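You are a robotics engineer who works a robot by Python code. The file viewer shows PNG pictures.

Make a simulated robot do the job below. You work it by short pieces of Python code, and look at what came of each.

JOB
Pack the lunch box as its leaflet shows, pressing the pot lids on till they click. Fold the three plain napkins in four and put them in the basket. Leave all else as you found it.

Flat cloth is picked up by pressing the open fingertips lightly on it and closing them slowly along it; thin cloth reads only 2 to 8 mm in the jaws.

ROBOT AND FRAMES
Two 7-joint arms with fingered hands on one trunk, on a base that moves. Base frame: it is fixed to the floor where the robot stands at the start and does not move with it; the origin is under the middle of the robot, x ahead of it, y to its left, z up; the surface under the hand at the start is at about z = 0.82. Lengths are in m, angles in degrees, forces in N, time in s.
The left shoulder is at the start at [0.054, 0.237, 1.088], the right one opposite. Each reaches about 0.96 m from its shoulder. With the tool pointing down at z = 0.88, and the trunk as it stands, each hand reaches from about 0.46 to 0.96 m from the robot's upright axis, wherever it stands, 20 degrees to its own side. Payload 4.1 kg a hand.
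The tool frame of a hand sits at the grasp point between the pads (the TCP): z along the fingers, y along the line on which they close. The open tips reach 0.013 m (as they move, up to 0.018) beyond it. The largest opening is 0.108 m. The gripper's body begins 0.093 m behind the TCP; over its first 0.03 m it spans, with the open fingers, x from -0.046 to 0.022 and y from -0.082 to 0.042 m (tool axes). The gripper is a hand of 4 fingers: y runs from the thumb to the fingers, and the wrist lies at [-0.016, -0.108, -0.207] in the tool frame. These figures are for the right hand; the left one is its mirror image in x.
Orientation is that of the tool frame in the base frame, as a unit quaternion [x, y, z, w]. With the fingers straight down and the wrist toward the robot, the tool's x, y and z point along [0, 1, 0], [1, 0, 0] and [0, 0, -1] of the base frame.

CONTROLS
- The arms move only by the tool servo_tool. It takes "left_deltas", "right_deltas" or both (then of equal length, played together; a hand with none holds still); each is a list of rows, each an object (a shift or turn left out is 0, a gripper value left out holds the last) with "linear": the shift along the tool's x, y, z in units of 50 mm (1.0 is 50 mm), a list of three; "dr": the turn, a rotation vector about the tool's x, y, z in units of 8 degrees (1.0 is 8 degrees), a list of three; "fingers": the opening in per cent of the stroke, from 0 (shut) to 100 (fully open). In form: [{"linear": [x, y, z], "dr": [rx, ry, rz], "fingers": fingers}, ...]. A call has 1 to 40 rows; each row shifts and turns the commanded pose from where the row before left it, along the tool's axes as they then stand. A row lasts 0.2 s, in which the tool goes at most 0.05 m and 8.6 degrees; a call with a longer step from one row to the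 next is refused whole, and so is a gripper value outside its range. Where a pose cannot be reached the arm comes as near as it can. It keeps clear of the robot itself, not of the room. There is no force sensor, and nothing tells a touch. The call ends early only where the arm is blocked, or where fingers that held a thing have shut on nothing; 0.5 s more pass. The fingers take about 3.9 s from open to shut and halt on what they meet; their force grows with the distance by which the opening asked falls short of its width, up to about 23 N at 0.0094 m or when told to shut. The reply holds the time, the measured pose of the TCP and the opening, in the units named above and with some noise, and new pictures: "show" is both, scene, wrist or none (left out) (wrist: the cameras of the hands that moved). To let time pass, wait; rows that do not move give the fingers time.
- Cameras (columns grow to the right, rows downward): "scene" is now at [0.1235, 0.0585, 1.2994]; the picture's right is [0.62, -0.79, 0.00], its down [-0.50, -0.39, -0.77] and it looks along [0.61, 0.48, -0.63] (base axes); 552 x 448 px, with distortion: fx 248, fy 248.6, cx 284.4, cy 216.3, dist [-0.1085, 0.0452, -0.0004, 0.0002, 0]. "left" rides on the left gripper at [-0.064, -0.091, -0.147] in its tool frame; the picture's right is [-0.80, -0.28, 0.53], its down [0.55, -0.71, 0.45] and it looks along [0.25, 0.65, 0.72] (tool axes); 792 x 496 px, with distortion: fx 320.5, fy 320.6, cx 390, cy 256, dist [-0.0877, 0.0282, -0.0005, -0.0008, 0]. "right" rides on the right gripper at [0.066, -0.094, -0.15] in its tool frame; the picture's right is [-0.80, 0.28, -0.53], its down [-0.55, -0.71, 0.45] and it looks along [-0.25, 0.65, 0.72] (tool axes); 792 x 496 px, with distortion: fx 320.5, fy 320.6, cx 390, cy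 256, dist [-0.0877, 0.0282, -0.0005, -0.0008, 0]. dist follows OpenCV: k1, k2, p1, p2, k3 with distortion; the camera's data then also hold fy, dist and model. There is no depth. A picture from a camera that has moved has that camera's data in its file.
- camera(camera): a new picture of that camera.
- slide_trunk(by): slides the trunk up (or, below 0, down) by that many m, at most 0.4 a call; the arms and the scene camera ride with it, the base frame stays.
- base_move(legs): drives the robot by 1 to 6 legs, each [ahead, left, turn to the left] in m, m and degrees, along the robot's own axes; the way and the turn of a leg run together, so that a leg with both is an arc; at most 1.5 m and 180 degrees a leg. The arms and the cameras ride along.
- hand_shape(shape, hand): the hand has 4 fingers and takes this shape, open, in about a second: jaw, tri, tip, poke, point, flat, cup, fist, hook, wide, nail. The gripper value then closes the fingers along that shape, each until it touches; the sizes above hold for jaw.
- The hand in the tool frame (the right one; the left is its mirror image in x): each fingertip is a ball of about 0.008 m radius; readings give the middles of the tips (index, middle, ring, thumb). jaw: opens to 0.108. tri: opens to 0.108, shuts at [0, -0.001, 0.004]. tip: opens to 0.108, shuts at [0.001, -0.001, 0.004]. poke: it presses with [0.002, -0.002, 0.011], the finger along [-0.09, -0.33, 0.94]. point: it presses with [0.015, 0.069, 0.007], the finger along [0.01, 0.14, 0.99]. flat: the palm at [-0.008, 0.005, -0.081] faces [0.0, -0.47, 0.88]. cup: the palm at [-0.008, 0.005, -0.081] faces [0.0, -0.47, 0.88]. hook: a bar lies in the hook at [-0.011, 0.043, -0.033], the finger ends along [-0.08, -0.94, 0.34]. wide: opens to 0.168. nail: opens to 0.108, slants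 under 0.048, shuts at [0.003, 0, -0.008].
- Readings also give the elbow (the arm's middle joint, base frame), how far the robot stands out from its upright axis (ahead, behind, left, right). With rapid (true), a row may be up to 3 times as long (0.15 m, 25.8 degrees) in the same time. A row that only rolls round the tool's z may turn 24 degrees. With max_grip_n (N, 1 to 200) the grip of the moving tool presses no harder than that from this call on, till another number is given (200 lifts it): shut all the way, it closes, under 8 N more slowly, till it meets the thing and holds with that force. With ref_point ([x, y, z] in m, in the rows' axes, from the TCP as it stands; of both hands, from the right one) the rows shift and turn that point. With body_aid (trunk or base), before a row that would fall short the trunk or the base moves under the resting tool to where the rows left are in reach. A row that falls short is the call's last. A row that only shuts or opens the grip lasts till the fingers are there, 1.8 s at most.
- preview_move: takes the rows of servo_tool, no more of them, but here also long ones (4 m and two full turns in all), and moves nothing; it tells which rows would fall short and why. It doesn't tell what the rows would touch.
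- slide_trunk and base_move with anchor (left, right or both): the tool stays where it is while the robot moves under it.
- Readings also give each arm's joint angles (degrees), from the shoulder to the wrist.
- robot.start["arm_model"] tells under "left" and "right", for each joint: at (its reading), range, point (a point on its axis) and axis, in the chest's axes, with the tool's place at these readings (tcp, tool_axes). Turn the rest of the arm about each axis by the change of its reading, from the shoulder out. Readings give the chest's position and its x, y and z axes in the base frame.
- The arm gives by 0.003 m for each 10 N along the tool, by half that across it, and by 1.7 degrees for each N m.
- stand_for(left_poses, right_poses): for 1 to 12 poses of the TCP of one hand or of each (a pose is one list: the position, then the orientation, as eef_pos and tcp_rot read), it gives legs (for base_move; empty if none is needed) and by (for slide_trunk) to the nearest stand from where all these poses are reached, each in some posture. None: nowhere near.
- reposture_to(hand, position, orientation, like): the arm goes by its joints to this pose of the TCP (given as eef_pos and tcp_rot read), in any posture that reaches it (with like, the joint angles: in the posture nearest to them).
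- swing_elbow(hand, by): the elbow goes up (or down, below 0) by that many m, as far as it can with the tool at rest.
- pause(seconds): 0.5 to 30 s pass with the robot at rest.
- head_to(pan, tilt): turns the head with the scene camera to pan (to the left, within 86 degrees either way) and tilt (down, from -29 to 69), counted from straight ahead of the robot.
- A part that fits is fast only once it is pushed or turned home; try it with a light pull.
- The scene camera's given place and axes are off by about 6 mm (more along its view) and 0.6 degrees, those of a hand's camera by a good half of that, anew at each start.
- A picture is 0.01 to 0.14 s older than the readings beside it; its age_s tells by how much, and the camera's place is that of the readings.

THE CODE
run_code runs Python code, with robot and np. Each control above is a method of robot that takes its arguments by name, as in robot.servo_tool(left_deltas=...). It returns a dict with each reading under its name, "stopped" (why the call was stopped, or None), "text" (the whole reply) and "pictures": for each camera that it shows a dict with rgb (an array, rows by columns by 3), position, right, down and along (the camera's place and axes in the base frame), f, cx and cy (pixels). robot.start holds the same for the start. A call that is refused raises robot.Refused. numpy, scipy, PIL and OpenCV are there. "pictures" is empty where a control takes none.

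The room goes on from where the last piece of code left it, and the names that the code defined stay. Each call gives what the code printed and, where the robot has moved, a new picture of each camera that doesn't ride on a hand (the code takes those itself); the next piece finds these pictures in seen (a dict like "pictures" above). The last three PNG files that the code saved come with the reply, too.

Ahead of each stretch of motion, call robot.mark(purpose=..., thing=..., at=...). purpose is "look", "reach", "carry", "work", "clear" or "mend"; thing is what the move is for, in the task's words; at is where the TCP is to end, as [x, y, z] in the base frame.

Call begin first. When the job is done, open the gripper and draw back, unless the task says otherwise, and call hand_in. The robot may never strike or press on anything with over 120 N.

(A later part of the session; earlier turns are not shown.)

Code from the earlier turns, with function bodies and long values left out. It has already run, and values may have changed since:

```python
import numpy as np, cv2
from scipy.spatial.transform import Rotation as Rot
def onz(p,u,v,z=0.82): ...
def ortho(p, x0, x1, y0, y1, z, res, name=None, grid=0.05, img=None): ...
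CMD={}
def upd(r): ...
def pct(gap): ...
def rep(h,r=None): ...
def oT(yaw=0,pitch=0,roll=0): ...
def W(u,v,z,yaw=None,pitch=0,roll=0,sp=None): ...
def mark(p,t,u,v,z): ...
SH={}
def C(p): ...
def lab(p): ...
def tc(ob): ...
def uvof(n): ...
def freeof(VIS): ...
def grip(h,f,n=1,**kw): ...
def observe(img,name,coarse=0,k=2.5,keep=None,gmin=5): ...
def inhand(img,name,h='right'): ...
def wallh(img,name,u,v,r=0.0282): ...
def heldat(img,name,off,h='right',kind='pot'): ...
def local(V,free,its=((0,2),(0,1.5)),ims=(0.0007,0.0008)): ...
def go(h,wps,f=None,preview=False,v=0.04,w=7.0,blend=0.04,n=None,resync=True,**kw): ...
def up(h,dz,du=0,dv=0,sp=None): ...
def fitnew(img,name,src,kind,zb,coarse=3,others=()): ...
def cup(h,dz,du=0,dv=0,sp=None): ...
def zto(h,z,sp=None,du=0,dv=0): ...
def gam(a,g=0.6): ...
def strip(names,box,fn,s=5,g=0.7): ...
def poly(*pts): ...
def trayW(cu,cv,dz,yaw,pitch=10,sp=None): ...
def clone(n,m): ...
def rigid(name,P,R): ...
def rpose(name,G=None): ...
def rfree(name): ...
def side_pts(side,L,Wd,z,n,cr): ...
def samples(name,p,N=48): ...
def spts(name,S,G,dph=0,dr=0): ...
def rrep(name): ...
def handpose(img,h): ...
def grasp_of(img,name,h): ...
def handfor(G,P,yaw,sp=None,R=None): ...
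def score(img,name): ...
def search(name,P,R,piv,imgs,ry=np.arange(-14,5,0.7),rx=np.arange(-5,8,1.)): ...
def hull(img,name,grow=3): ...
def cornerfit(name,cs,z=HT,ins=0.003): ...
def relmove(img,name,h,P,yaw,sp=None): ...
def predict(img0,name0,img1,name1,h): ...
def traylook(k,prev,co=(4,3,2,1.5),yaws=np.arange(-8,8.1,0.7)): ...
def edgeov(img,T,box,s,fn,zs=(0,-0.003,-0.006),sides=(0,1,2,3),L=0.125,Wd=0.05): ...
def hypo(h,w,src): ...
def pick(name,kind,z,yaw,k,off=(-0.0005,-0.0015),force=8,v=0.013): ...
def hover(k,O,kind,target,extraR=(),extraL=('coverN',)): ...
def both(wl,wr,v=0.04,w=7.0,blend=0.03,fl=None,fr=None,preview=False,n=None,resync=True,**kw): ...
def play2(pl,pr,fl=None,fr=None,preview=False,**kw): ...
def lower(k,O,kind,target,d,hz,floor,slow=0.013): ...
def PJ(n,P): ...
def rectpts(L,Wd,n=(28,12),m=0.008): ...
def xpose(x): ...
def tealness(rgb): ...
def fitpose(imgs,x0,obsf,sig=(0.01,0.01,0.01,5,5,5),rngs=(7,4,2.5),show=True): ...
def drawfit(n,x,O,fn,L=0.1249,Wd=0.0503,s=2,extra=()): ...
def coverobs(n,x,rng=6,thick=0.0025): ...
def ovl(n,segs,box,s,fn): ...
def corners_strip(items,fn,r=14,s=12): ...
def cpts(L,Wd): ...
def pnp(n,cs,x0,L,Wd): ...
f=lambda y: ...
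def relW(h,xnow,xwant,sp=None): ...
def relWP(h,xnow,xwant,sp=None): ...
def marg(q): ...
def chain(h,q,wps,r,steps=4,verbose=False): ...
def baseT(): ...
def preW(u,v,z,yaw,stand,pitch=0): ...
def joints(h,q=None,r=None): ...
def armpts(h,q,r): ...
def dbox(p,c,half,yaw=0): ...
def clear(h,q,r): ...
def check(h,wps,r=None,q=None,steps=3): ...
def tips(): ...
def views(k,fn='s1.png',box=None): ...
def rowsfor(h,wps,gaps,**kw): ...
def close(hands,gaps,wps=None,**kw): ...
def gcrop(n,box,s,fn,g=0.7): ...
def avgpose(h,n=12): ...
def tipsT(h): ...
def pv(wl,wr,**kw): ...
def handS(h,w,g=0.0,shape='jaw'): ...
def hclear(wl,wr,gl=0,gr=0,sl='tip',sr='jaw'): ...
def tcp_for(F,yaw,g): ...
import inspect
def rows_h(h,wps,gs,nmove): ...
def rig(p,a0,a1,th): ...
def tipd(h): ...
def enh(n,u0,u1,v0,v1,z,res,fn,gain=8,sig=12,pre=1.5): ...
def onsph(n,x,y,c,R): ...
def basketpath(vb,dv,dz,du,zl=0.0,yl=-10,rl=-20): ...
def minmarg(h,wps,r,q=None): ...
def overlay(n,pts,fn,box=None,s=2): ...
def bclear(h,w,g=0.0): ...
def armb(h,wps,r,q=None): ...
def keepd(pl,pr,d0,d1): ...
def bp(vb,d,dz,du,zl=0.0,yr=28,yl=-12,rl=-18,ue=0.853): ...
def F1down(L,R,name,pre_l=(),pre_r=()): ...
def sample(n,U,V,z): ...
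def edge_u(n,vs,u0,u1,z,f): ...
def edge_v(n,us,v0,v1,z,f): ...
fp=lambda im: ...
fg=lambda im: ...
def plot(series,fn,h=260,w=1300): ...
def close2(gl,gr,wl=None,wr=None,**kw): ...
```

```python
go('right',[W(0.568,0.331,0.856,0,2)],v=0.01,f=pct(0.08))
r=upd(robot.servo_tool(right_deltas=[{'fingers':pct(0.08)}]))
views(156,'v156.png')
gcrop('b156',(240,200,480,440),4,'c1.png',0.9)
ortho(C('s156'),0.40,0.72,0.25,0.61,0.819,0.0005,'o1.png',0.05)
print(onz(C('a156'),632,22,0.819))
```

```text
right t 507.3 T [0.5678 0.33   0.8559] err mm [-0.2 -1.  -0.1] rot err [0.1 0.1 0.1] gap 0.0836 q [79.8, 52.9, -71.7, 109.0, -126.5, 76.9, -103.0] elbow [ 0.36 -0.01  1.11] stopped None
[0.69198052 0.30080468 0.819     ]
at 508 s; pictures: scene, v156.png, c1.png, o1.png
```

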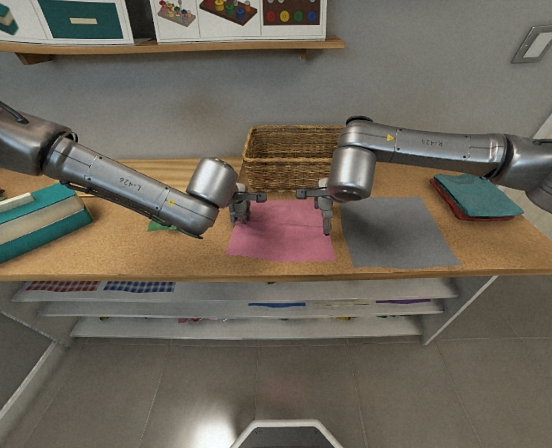

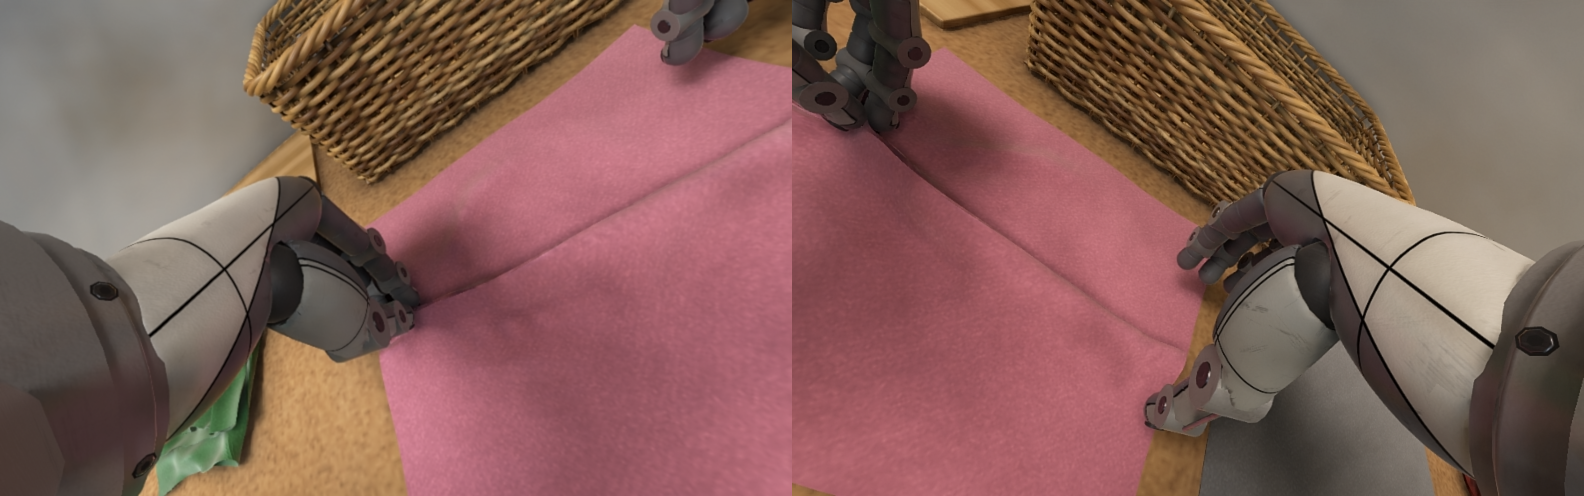

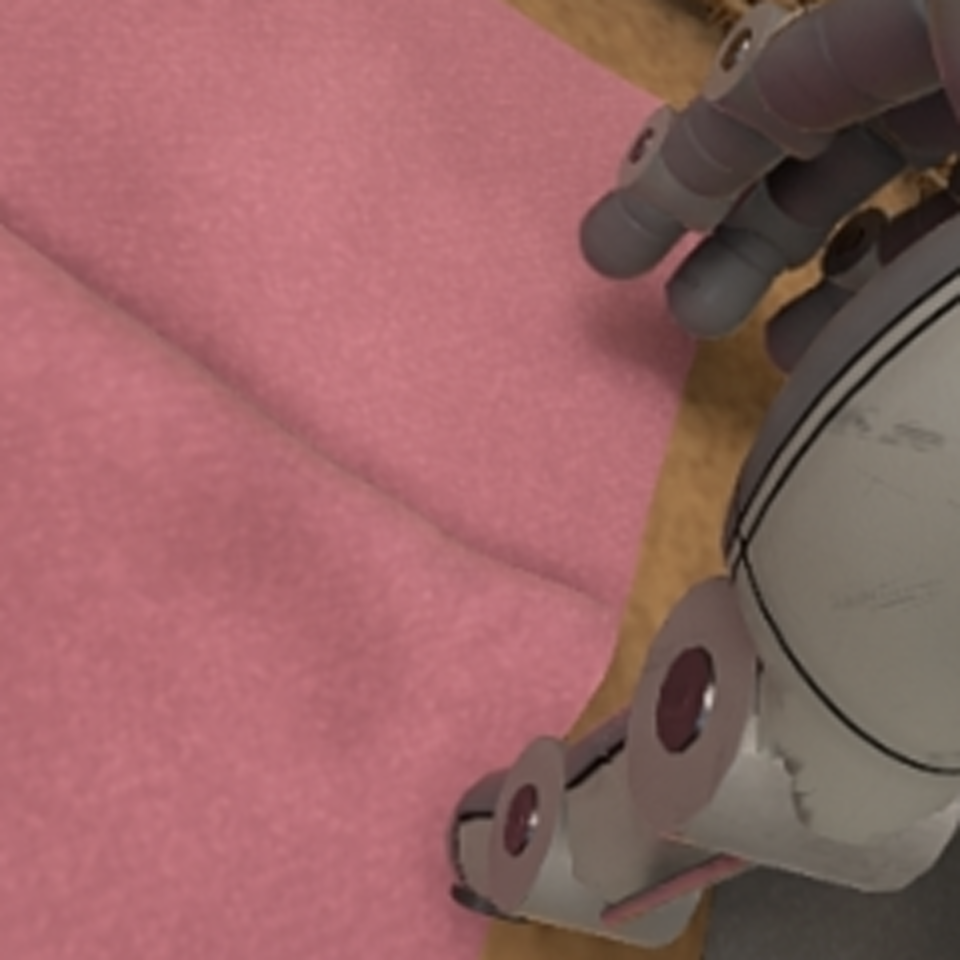

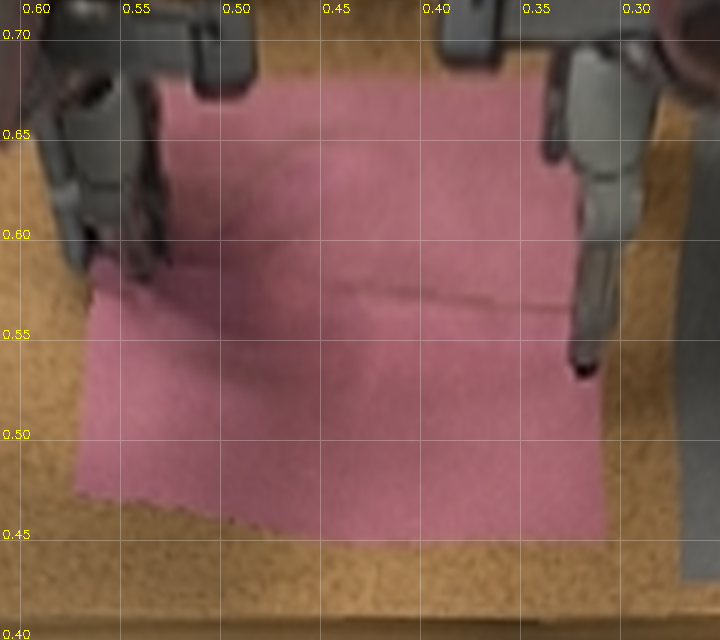

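```python
mark('mend','pink napkin',0.572,0.333,0.832)
go('right',[W(0.572,0.333,0.842,0,1.5),W(0.572,0.333,0.8315,0,1.5,sp=0.004)],v=0.004,f=pct(0.04))
print(tipsT('right'))
close2([0]*7,[0.044,0.048,0.052,0.056,0.060,0.064,0.067],wl=[W(0.58,0.54,0.85,0,1,sp=0.006),W(0.578,0.534,0.885,0,1,sp=0.01)])
print(tipsT('right'),tipd('left')[1])
views(157,'v157.png')
ortho(C('s157'),0.40,0.72,0.25,0.61,0.819,0.0005,'o1.png',0.05)
```

```text
right t 510.1 T [0.572  0.3334 0.8343] err mm [0.  0.4 2.8] rot err [ 0.1 -0.2  0.2] gap 0.0385 q [78.2, 51.4, -72.7, 107.4, -128.6, 75.6, -102.7] elbow [0.37 0.   1.1 ] stopped None
[[0.6006 0.3425 0.8297]
 [0.5989 0.3232 0.8307]
 [0.6009 0.3056 0.8346]
 [0.5434 0.3313 0.8302]]
left t 512.0 T [0.5786 0.5343 0.8873] err mm [0.6 0.3 2.3] rot err [-0.3 -0.2 -0.1] gap 0.0002 q [106.0, 54.3, -113.2, 125.1, 49.1, -59.5, 110.1] elbow [0.35 0.84 1.25] stopped None
right t 512.0 T [0.5731 0.3341 0.8336] err mm [1.1 1.1 2.1] rot err [ 0.1 -0.   0.1] gap 0.0709 q [78.2, 51.4, -72.7, 107.3, -128.6, 75.6, -102.6] elbow [0.37 0.   1.1 ] stopped None
[[0.6142 0.3432 0.8296]
 [0.6149 0.3252 0.8309]
 [0.6145 0.3059 0.8343]
 [0.5272 0.3293 0.8292]] [0.0137 0.0156]
at 512 s; pictures: scene, v157.png, o1.png
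```

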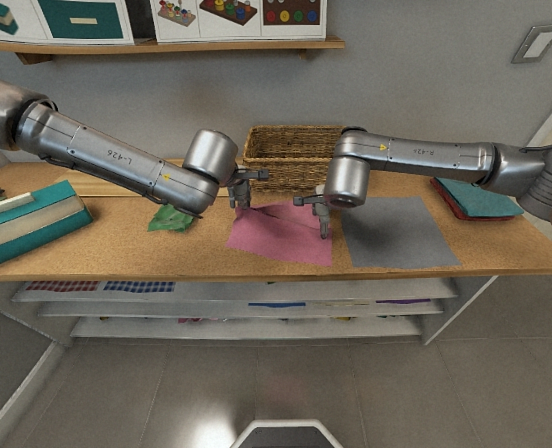

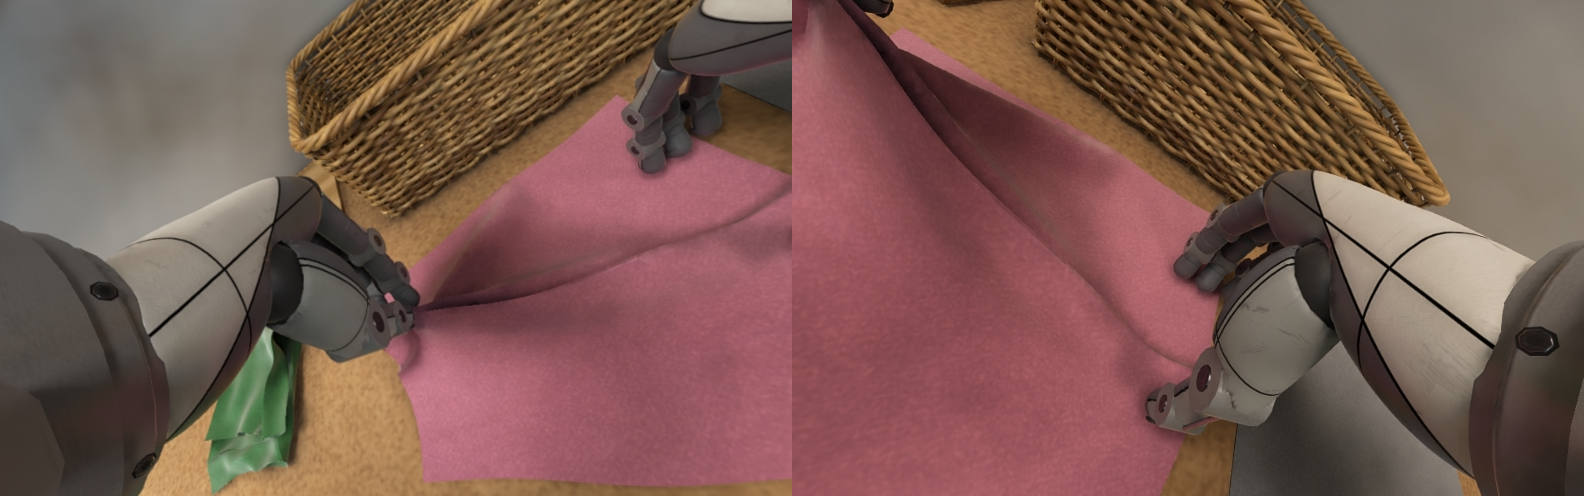

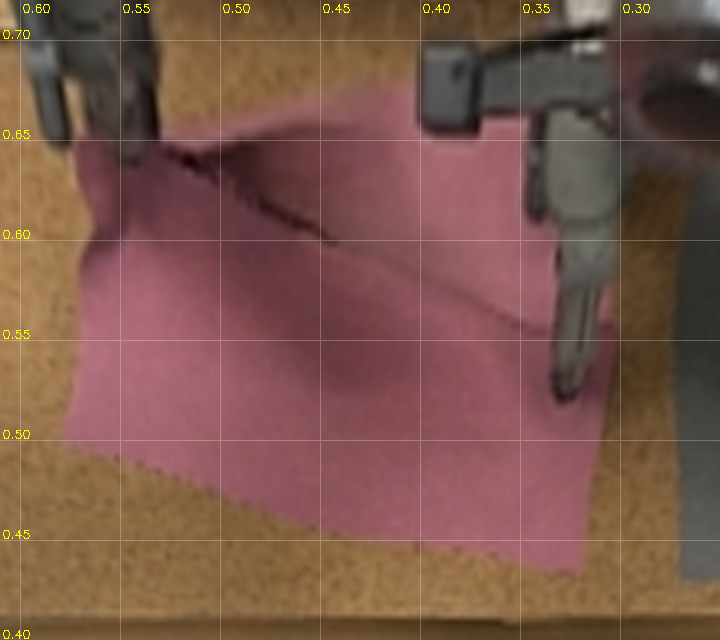

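```python
print(onz(C('a157'),617,95,0.819))
close(['right'],[0.064,0.060,0.056,0.052,0.048,0.044])
print(tipsT('right'))
views(158,'v158.png')
ortho(C('s158'),0.40,0.72,0.25,0.61,0.819,0.0005,'o1.png',0.05)
```

```text
[0.68972318 0.30661719 0.819     ]
right t 515.3 T [0.573  0.3341 0.8335] err mm [1.  1.1 2. ] rot err [ 0.1 -0.4  0.1] gap 0.0422 q [78.2, 51.4, -72.7, 107.5, -128.9, 75.6, -102.4] elbow [0.37 0.   1.1 ] stopped None
[[0.6023 0.3433 0.8312]
 [0.6036 0.3243 0.8313]
 [0.6038 0.307  0.8345]
 [0.5475 0.3321 0.8301]]
at 516 s; pictures: scene, v158.png, o1.png
```

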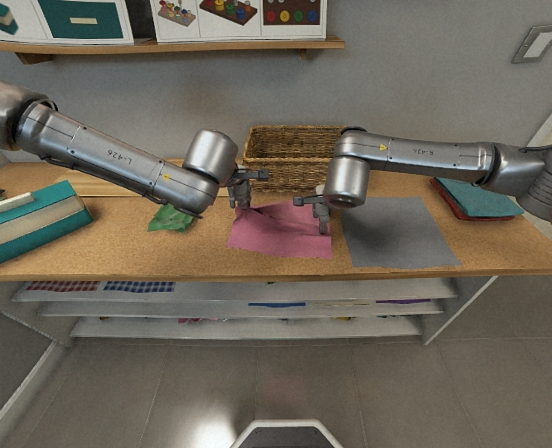

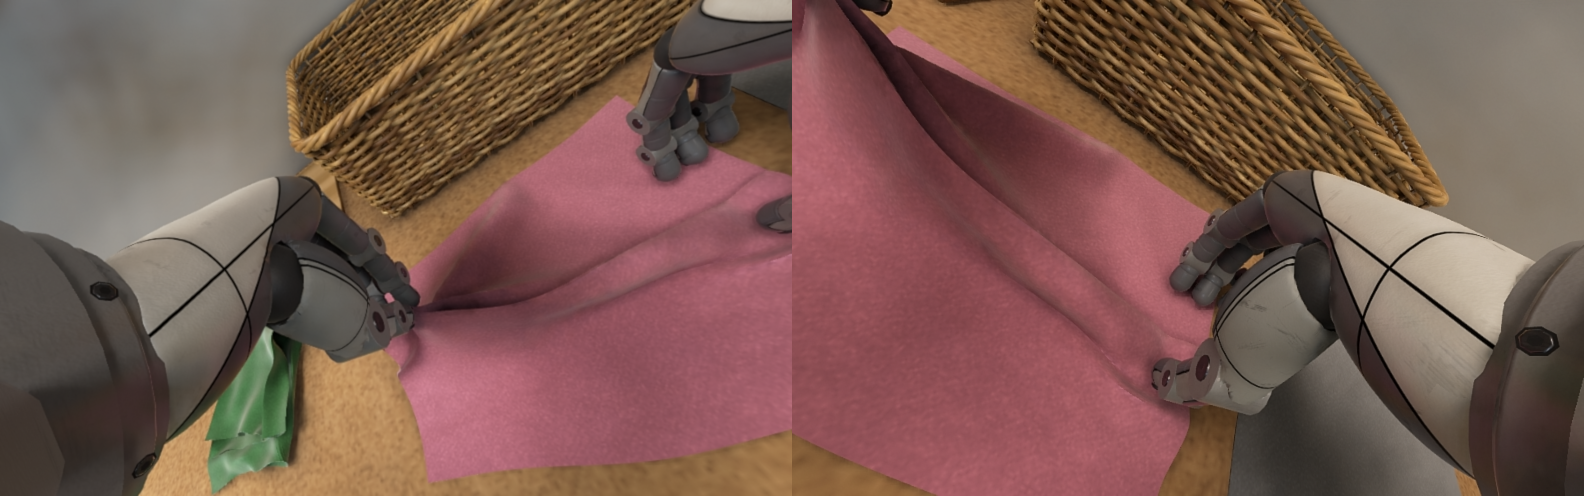

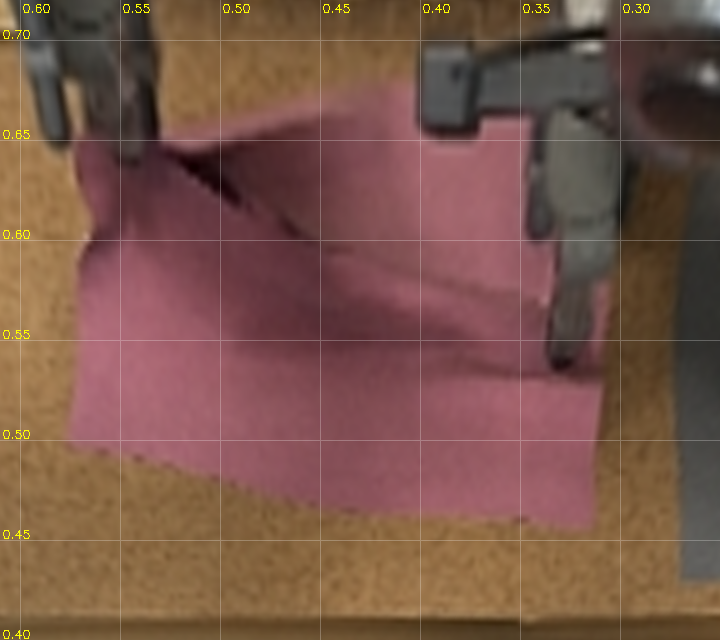

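```python
gcrop('a158',(600,110,792,290),5,'c1.png',1.0)
gcrop('b158',(260,240,460,440),5,'c2.png',1.0)
gcrop('s158',(290,200,350,265),14,'c3.png',1.0)
```

```text
at 516 s; pictures: c1.png, c2.png, c3.png
```

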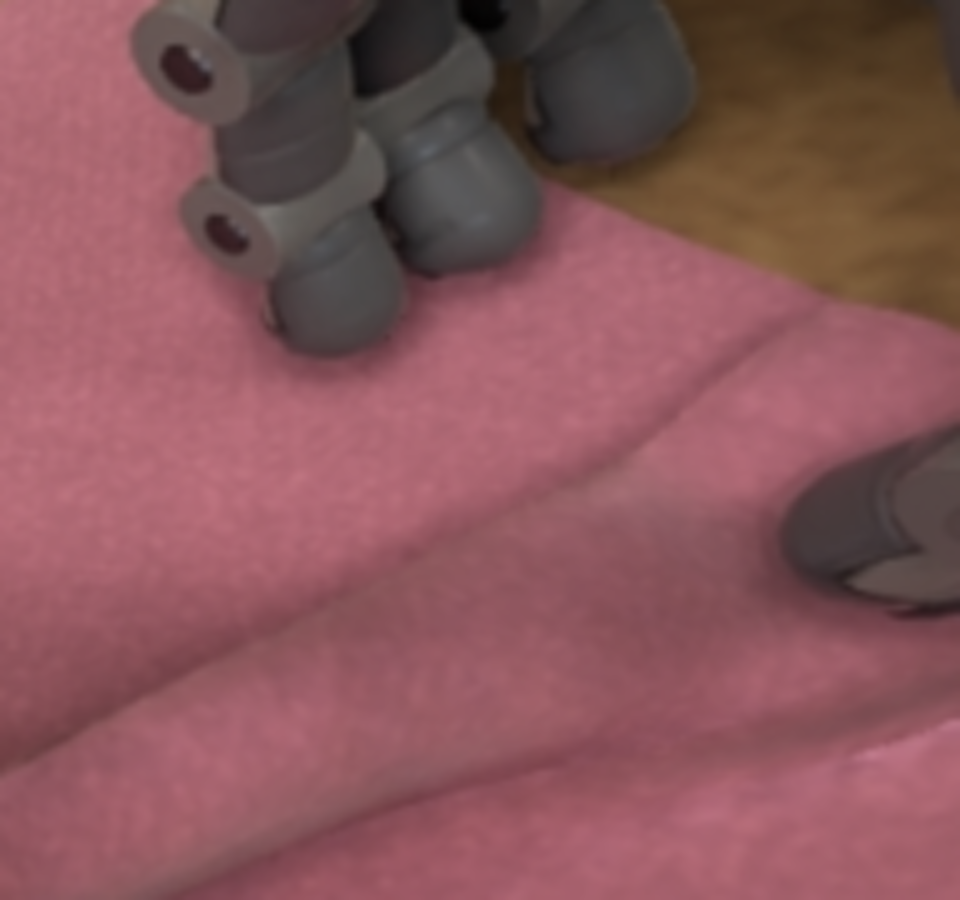

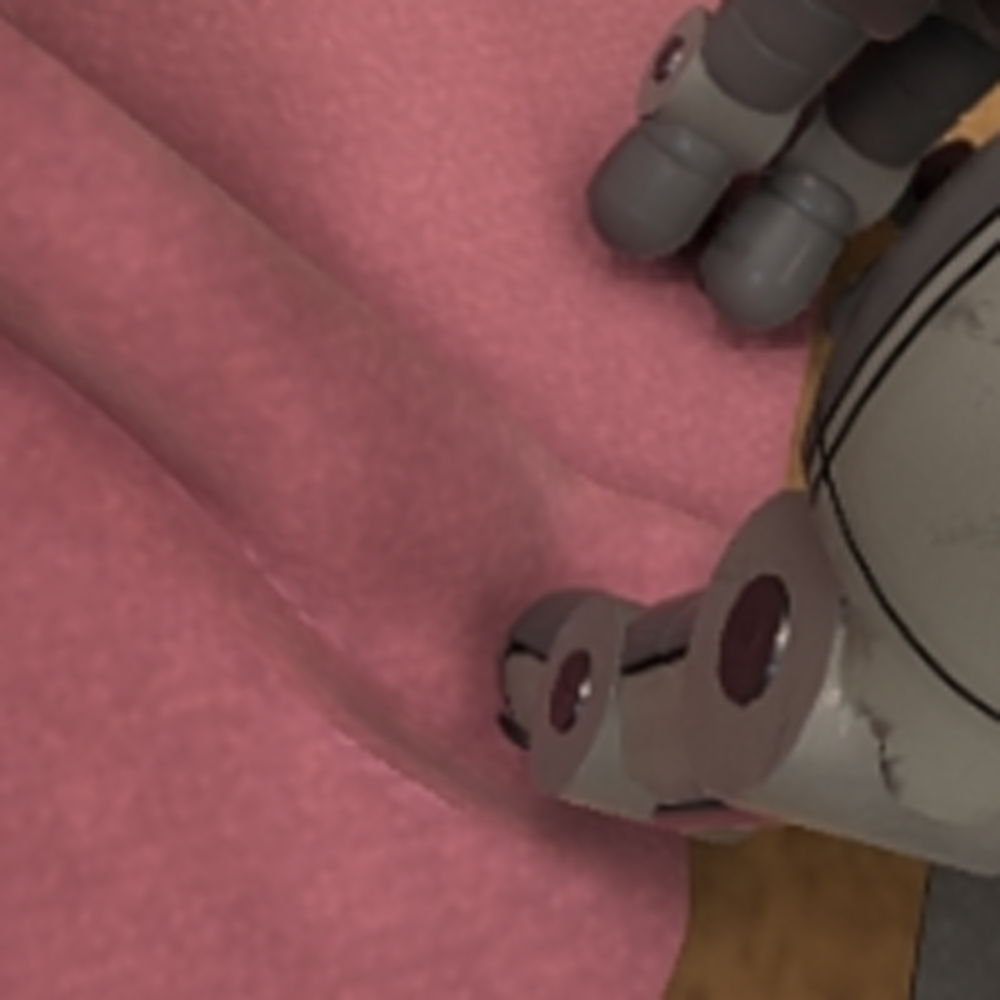

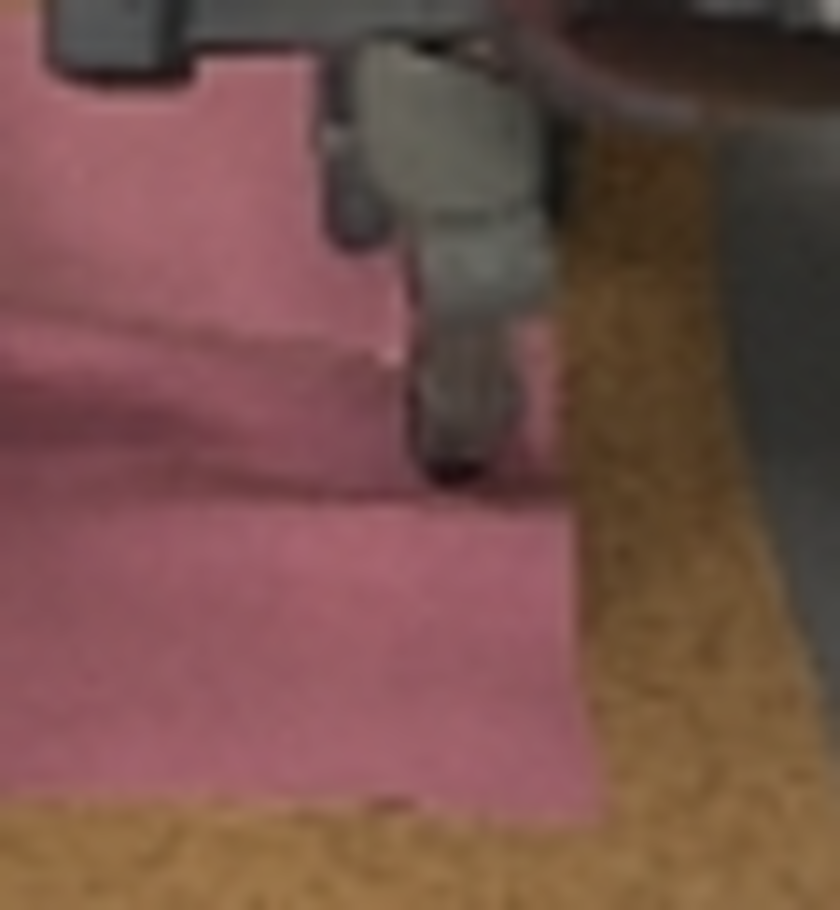

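```python
def avg(h,n=12):
    E=[];T=[];Z=[]
    for i in range(n):
        r=robot.camera(camera=h); R=Rot.from_quat(r[h+'_tcp_rot']); P=np.array(r[h+'_eef_pos'])
        E.append(np.degrees((CMD[h][1].inv()*R).as_rotvec())); T.append(r[h+'_fingertips']); Z.append(P[2]-CMD[h][0][2])
    print(h,'rot',np.mean(E,0).round(2),'+-',(np.std(E,0)/np.sqrt(n)).round(2),'dz mm',round(np.mean(Z)*1000,2),'t',r['time_s']); print(np.mean(T,0).round(4),np.std(T,0).max().round(4))
avg('right');avg('left',4)
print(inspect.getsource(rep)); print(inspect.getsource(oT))
```

```text
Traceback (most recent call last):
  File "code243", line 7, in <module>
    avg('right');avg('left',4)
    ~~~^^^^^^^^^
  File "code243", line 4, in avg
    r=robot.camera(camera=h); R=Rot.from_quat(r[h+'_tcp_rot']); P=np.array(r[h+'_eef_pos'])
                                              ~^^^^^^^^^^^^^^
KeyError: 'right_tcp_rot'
at 516 s; pictures: none, as the robot has not moved
```

```python
def camR(p): return Rot.from_matrix(np.array([p['right'],p['down'],p['along']]).T)
r=robot.camera(camera='right'); print([k for k in r.keys()]); 
ps=[robot.camera(camera='right')['pictures']['right'] for i in range(5)]
for p in ps: print(np.round(p['position'],5),np.round(p['along'],5))
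M=(oT(0,2).inv()*camR(SH['b156'])) if False else None
print(SH['b156'].keys())
```

```text
['stopped', 'text', 'taken', 'pictures']
[0.4032 0.4713 0.9809] [ 0.7023 -0.1407 -0.6979]
[0.4032 0.4713 0.9809] [ 0.7023 -0.1407 -0.6979]
[0.4032 0.4713 0.9809] [ 0.7023 -0.1407 -0.6979]
[0.4032 0.4713 0.9809] [ 0.7023 -0.1407 -0.6979]
[0.4032 0.4713 0.9809] [ 0.7023 -0.1407 -0.6979]
dict_keys(['position', 'right', 'down', 'along', 'f', 'cx', 'cy', 'fy', 'dist', 'model', 'age_s', 'rgb', 'cam', 'keys', 'left_P', 'left_R', 'left_tips', 'right_P', 'right_R', 'right_tips', 'sd'])
at 516 s; pictures: none, as the robot has not moved
```

```python
MM={'right':oT(0,2,0).inv()*camR(SH['b156']),'left':oT(0,0,0).inv()*camR(SH['a150'])}
def tilt(n,yaw,pitch,roll=0):
    h='left' if n[0]=='a' else 'right'; R=camR(SH[n])*MM[h].inv()
    return np.degrees((oT(yaw,pitch,roll).inv()*R).as_rotvec()).round(2)
print('pitch+ is', np.degrees((oT(0,0,0).inv()*oT(0,1,0)).as_rotvec()).round(2))
for n,y,p in [('b116',0,0),('b126',0,1),('b129',0,0),('b130',0,-4),('b127',0,1),('b128',0,1),('b117',-10.6,0),('b118',-10.6,0),('b151',0,1.5),('b152',0,1.5),('b153',0,1),('b154',0,1),('b155',0,1),('b157',0,1.5),('b158',0,1.5)]: print(n,p,tilt(n,y,p))
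for n,y,p in [('a116',0,0),('a126',0,1),('a129',0,0),('a157',0,1),('a127',0,1),('a128',0,1),('a117',-10.6,0),('a118',-10.6,0),('a120',-10.6,1),('a131',-90,1),('a132',-80,1.5),('a133',-80,2.5),('a151',0,1.5),('a152',0,1.5),('a153',0,1),('a154',0,1),('a155',0,1)]: print(n,p,tilt(n,y,p))
```

```text
pitch+ is [-1.  0. -0.]
b116 0 [-0.08  0.17  0.09]
b126 1 [-0.14 -0.09  0.13]
b129 0 [-0.15  0.43  0.65]
b130 -4 [-0.25  0.87 -0.14]
b127 1 [-0.15 -0.1   0.08]
b128 1 [-0.21 -0.06  0.11]
b117 0 [-0.28  0.34  0.03]
b118 0 [-0.43  0.37 -0.02]
b151 1.5 [-0.08  0.03 -0.01]
b152 1.5 [-0.21 -0.01 -0.04]
b153 1 [-0.03  0.14  0.5 ]
b154 1 [-0.03  0.18  0.5 ]
b155 1 [-0.28  0.11  0.47]
b157 1.5 [-0.3   0.07  0.01]
b158 1.5 [-0.28 -0.35  0.04]
a116 0 [0.09 0.27 0.23]
a126 1 [ 0.22 -0.31  0.12]
a129 0 [ 0.11  0.28 -0.13]
a157 1 [-0.16 -0.56  0.11]
a127 1 [ 0.24 -0.32  0.15]
a128 1 [ 0.14 -0.36  0.12]
a117 0 [-0.05 -0.13 -0.07]
a118 0 [ 0.09 -0.09 -0.08]
a120 1 [ 0.22 -0.13 -0.06]
a131 1 [-0.31 -0.39 -0.2 ]
a132 1.5 [ 0.36 -0.12  0.42]
a133 2.5 [-0.11 -0.19  0.31]
a151 1.5 [ 0.03 -0.66 -0.02]
a152 1.5 [ 0.05 -0.65 -0.01]
a153 1 [ 0.1  -0.55  0.05]
a154 1 [-0.1  -0.56  0.11]
a155 1 [-0.23 -0.6   0.15]
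at 516 s; pictures: none, as the robot has not moved
```

```python
close(['right'],[0.043,0.040,0.036,0.032,0.028,0.024],wps={'right':[W(0.5725,0.333,0.8303,0,0.2,sp=0.001),W(0.564,0.333,0.8303,0,0.2,sp=0.0018)]})
print(tipsT('right'))
views(159,'v159.png')
print(tilt('b159',0,0.2))
ortho(C('s159'),0.40,0.72,0.25,0.61,0.819,0.0005,'o1.png',0.05)
gcrop('a159',(580,70,792,290),4,'c1.png',1.0)
```

```text
right t 517.5 T [0.5649 0.3332 0.8322] err mm [0.9 0.2 1.9] rot err [-0.2 -0.7  0. ] gap 0.0188 q [78.3, 51.4, -72.9, 108.2, -128.0, 76.6, -102.2] elbow [0.37 0.   1.1 ] stopped None
[[0.5788 0.3406 0.8288]
 [0.5819 0.3233 0.8292]
 [0.5779 0.3069 0.8321]
 [0.554  0.3341 0.8308]]
[-0.72 -0.24  0.1 ]
at 518 s; pictures: scene, v159.png, o1.png, c1.png
```

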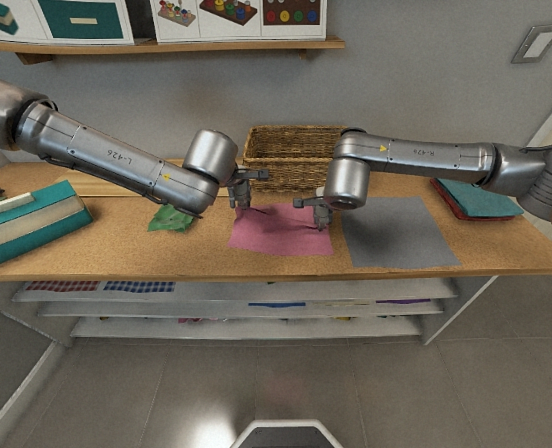

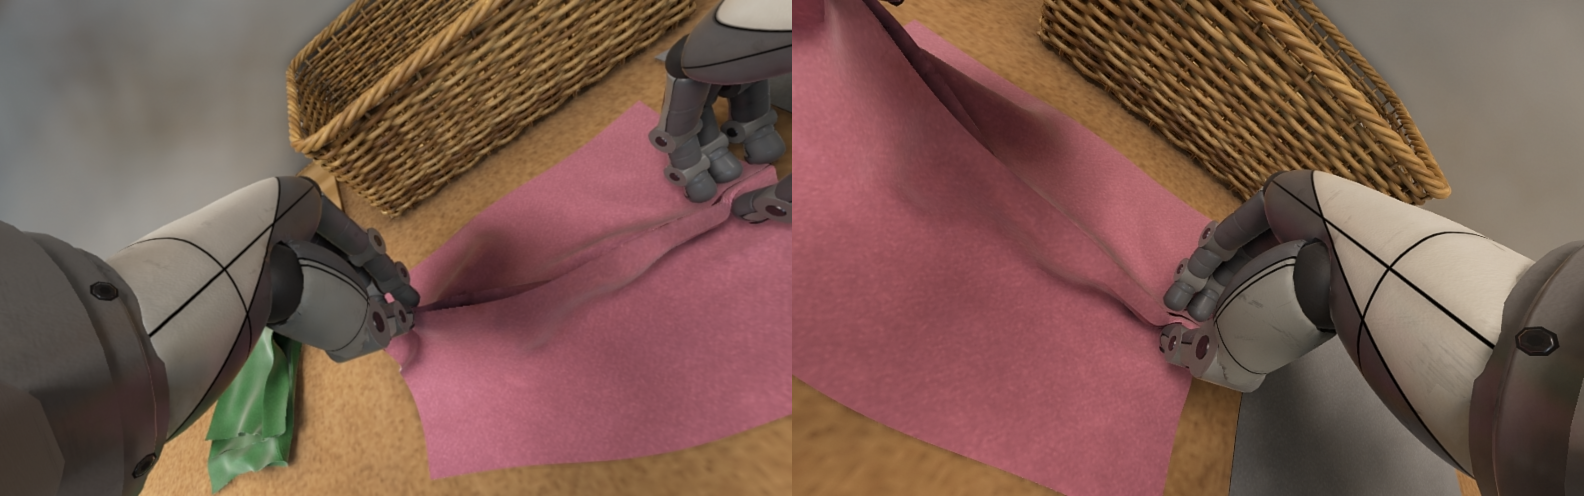

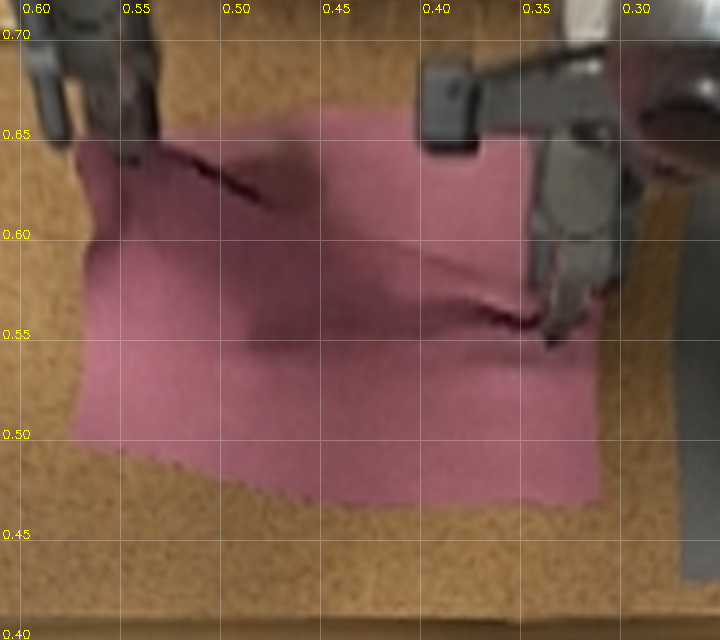

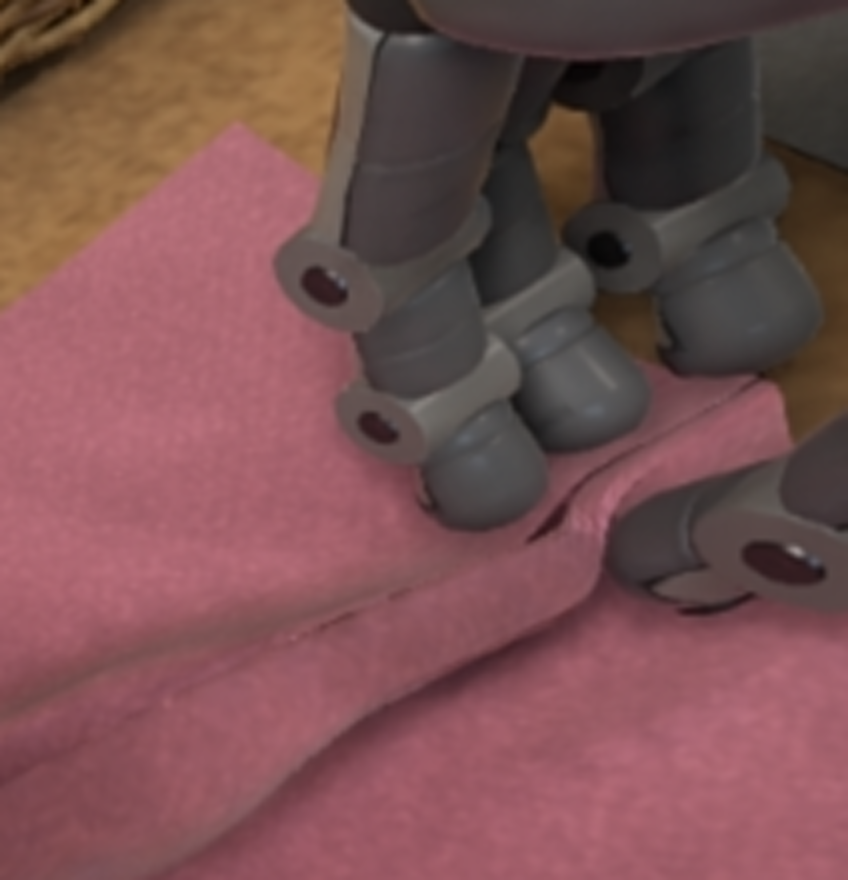

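```python
print(onz(C('a159'),639,101,0.819))
mark('work','pink napkin',0.66,0.435,0.985)
close(['right'],[0.016,0.011,0.006,0,0],wps={'right':[W(0.565,0.333,0.8315,0,0.2)]})
print(tipd('right')[1],tipd('left')[1])
wl=[W(0.58,0.536,0.89,0,1,sp=0.003),W(0.60,0.538,0.92,0,1),W(0.655,0.539,0.99,0,0)]
wr=[W(0.567,0.333,0.86,0,1,sp=0.014),W(0.598,0.332,0.92,0,1),W(0.655,0.331,0.99,0,0)]
print([bclear('left',a)[0] for a in wl],[bclear('right',a)[0] for a in wr])
both(wl,wr,v=0.028)
views(160,'v160.png')
gcrop('s160',(210,120,360,230),7,'c1.png',1.0)
```

```text
[0.67049001 0.30286484 0.819     ]
right t 519.1 T [0.5654 0.3334 0.8329] err mm [0.4 0.4 1.4] rot err [-0.2 -0.5  0. ] gap 0.0077 q [78.4, 51.4, -72.8, 108.0, -127.8, 76.5, -102.4] elbow [0.37 0.   1.1 ] stopped None
[0.0168 0.0189] [0.0137 0.0156]
[0.075, 0.053, 0.044] [0.092, 0.055, 0.044]
left t 521.5 T [0.6549 0.5385 0.9902] err mm [-0.1 -0.5  0.2] rot err [-0.1 -0.2 -0.1] gap 0.0002 q [115.1, 53.2, -109.9, 109.6, 71.7, -54.9, 88.9] elbow [0.34 0.82 1.3 ] stopped None
right t 521.5 T [0.6563 0.3306 0.9887] err mm [ 1.3 -0.4 -1.3] rot err [0.1 0.2 0.1] gap 0.0023 q [90.3, 50.5, -66.7, 86.2, -111.4, 77.9, -123.8] elbow [0.38 0.03 1.17] stopped None
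at 522 s; pictures: scene, v160.png, c1.png
```

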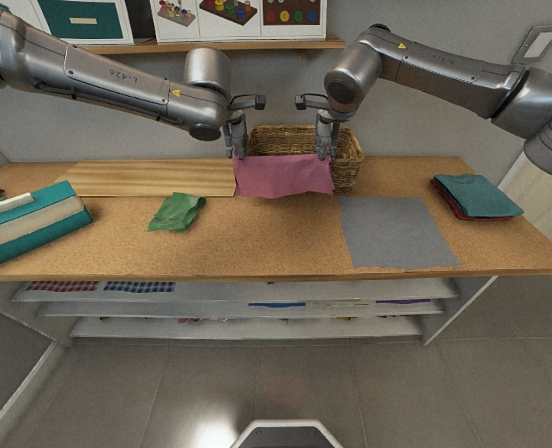

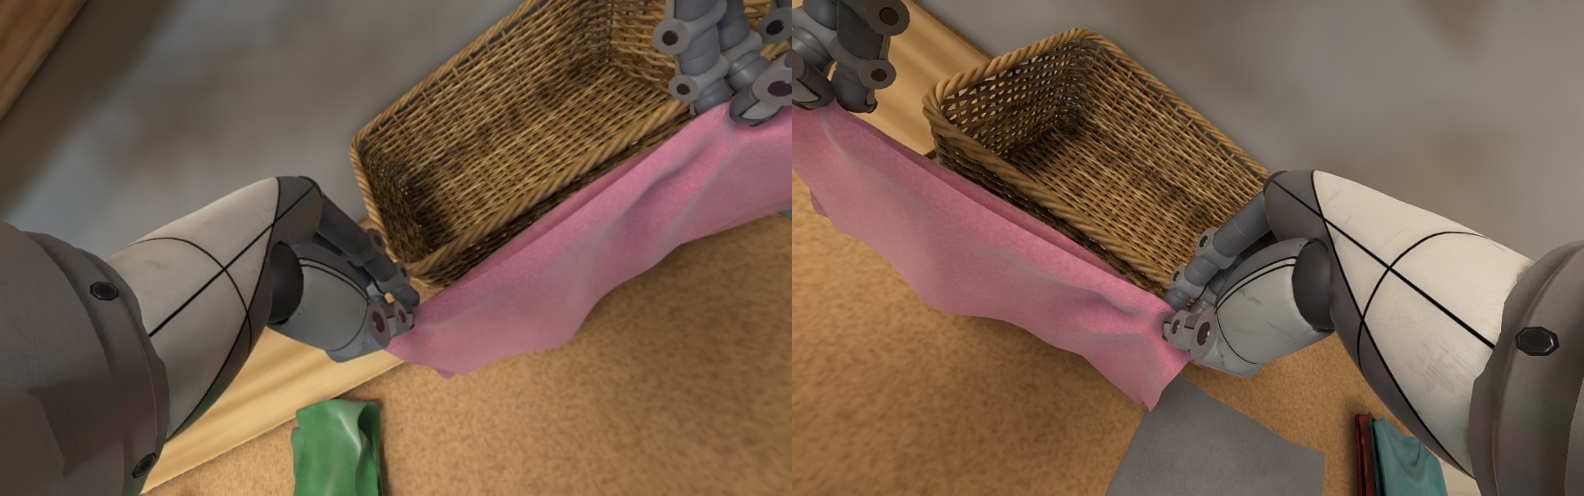

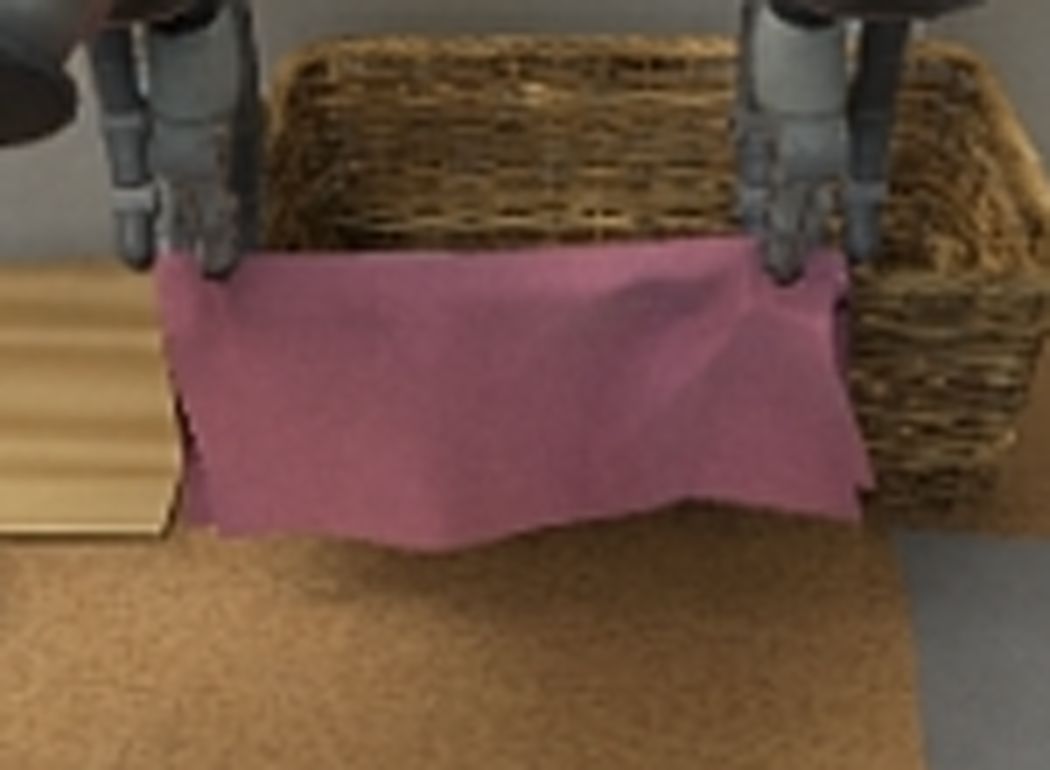

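```python
wl=[W(0.668,0.539,0.972,0,0),W(0.55,0.539,0.868,0,-2),W(0.487,0.539,0.843,0,-4,sp=0.02)]
wr=[W(0.668,0.331,0.972,0,0),W(0.55,0.331,0.868,0,-2),W(0.487,0.331,0.843,0,-4,sp=0.02)]
print(bclear('left',wl[0]),bclear('right',wr[0])); check('left',wl)
mark('work','pink napkin',0.487,0.435,0.843)
both(wl,wr,v=0.028,blend=0.02)
views(161,'v161.png')
ortho(C('a161'),0.44,0.66,0.27,0.60,0.821,0.0003,'oa.png',0.05)
ortho(C('b161'),0.44,0.66,0.27,0.60,0.821,0.0003,'ob.png',0.05)
```

```text
(0.022, 15, 0.161) (0.021, 19, 0.161)
left [0.668 0.539 0.972] marg 37 err 0.0 elbow [0.35 0.81 1.28] {}
left [0.55  0.539 0.868] marg 16 err 0.0 elbow [0.36 0.85 1.23] {}
left [0.487 0.539 0.843] marg 7 err 0.0 elbow [0.36 0.85 1.22] {}
left t 525.1 T [0.4868 0.5391 0.8439] err mm [-0.2  0.1  0.9] rot err [-0.   0.1  0. ] gap 0.0002 q [102.5, 55.4, -114.8, 137.6, 44.8, -65.6, 118.4] elbow [0.35 0.85 1.23] stopped None
right t 525.1 T [0.4858 0.3309 0.8432] err mm [-1.2 -0.1  0.2] rot err [-0.   0.2 -0.2] gap 0.0 q [79.4, 54.2, -72.3, 119.4, -122.2, 82.6, -95.7] elbow [ 0.36 -0.01  1.11] stopped None
at 525 s; pictures: scene, v161.png, oa.png, ob.png
```

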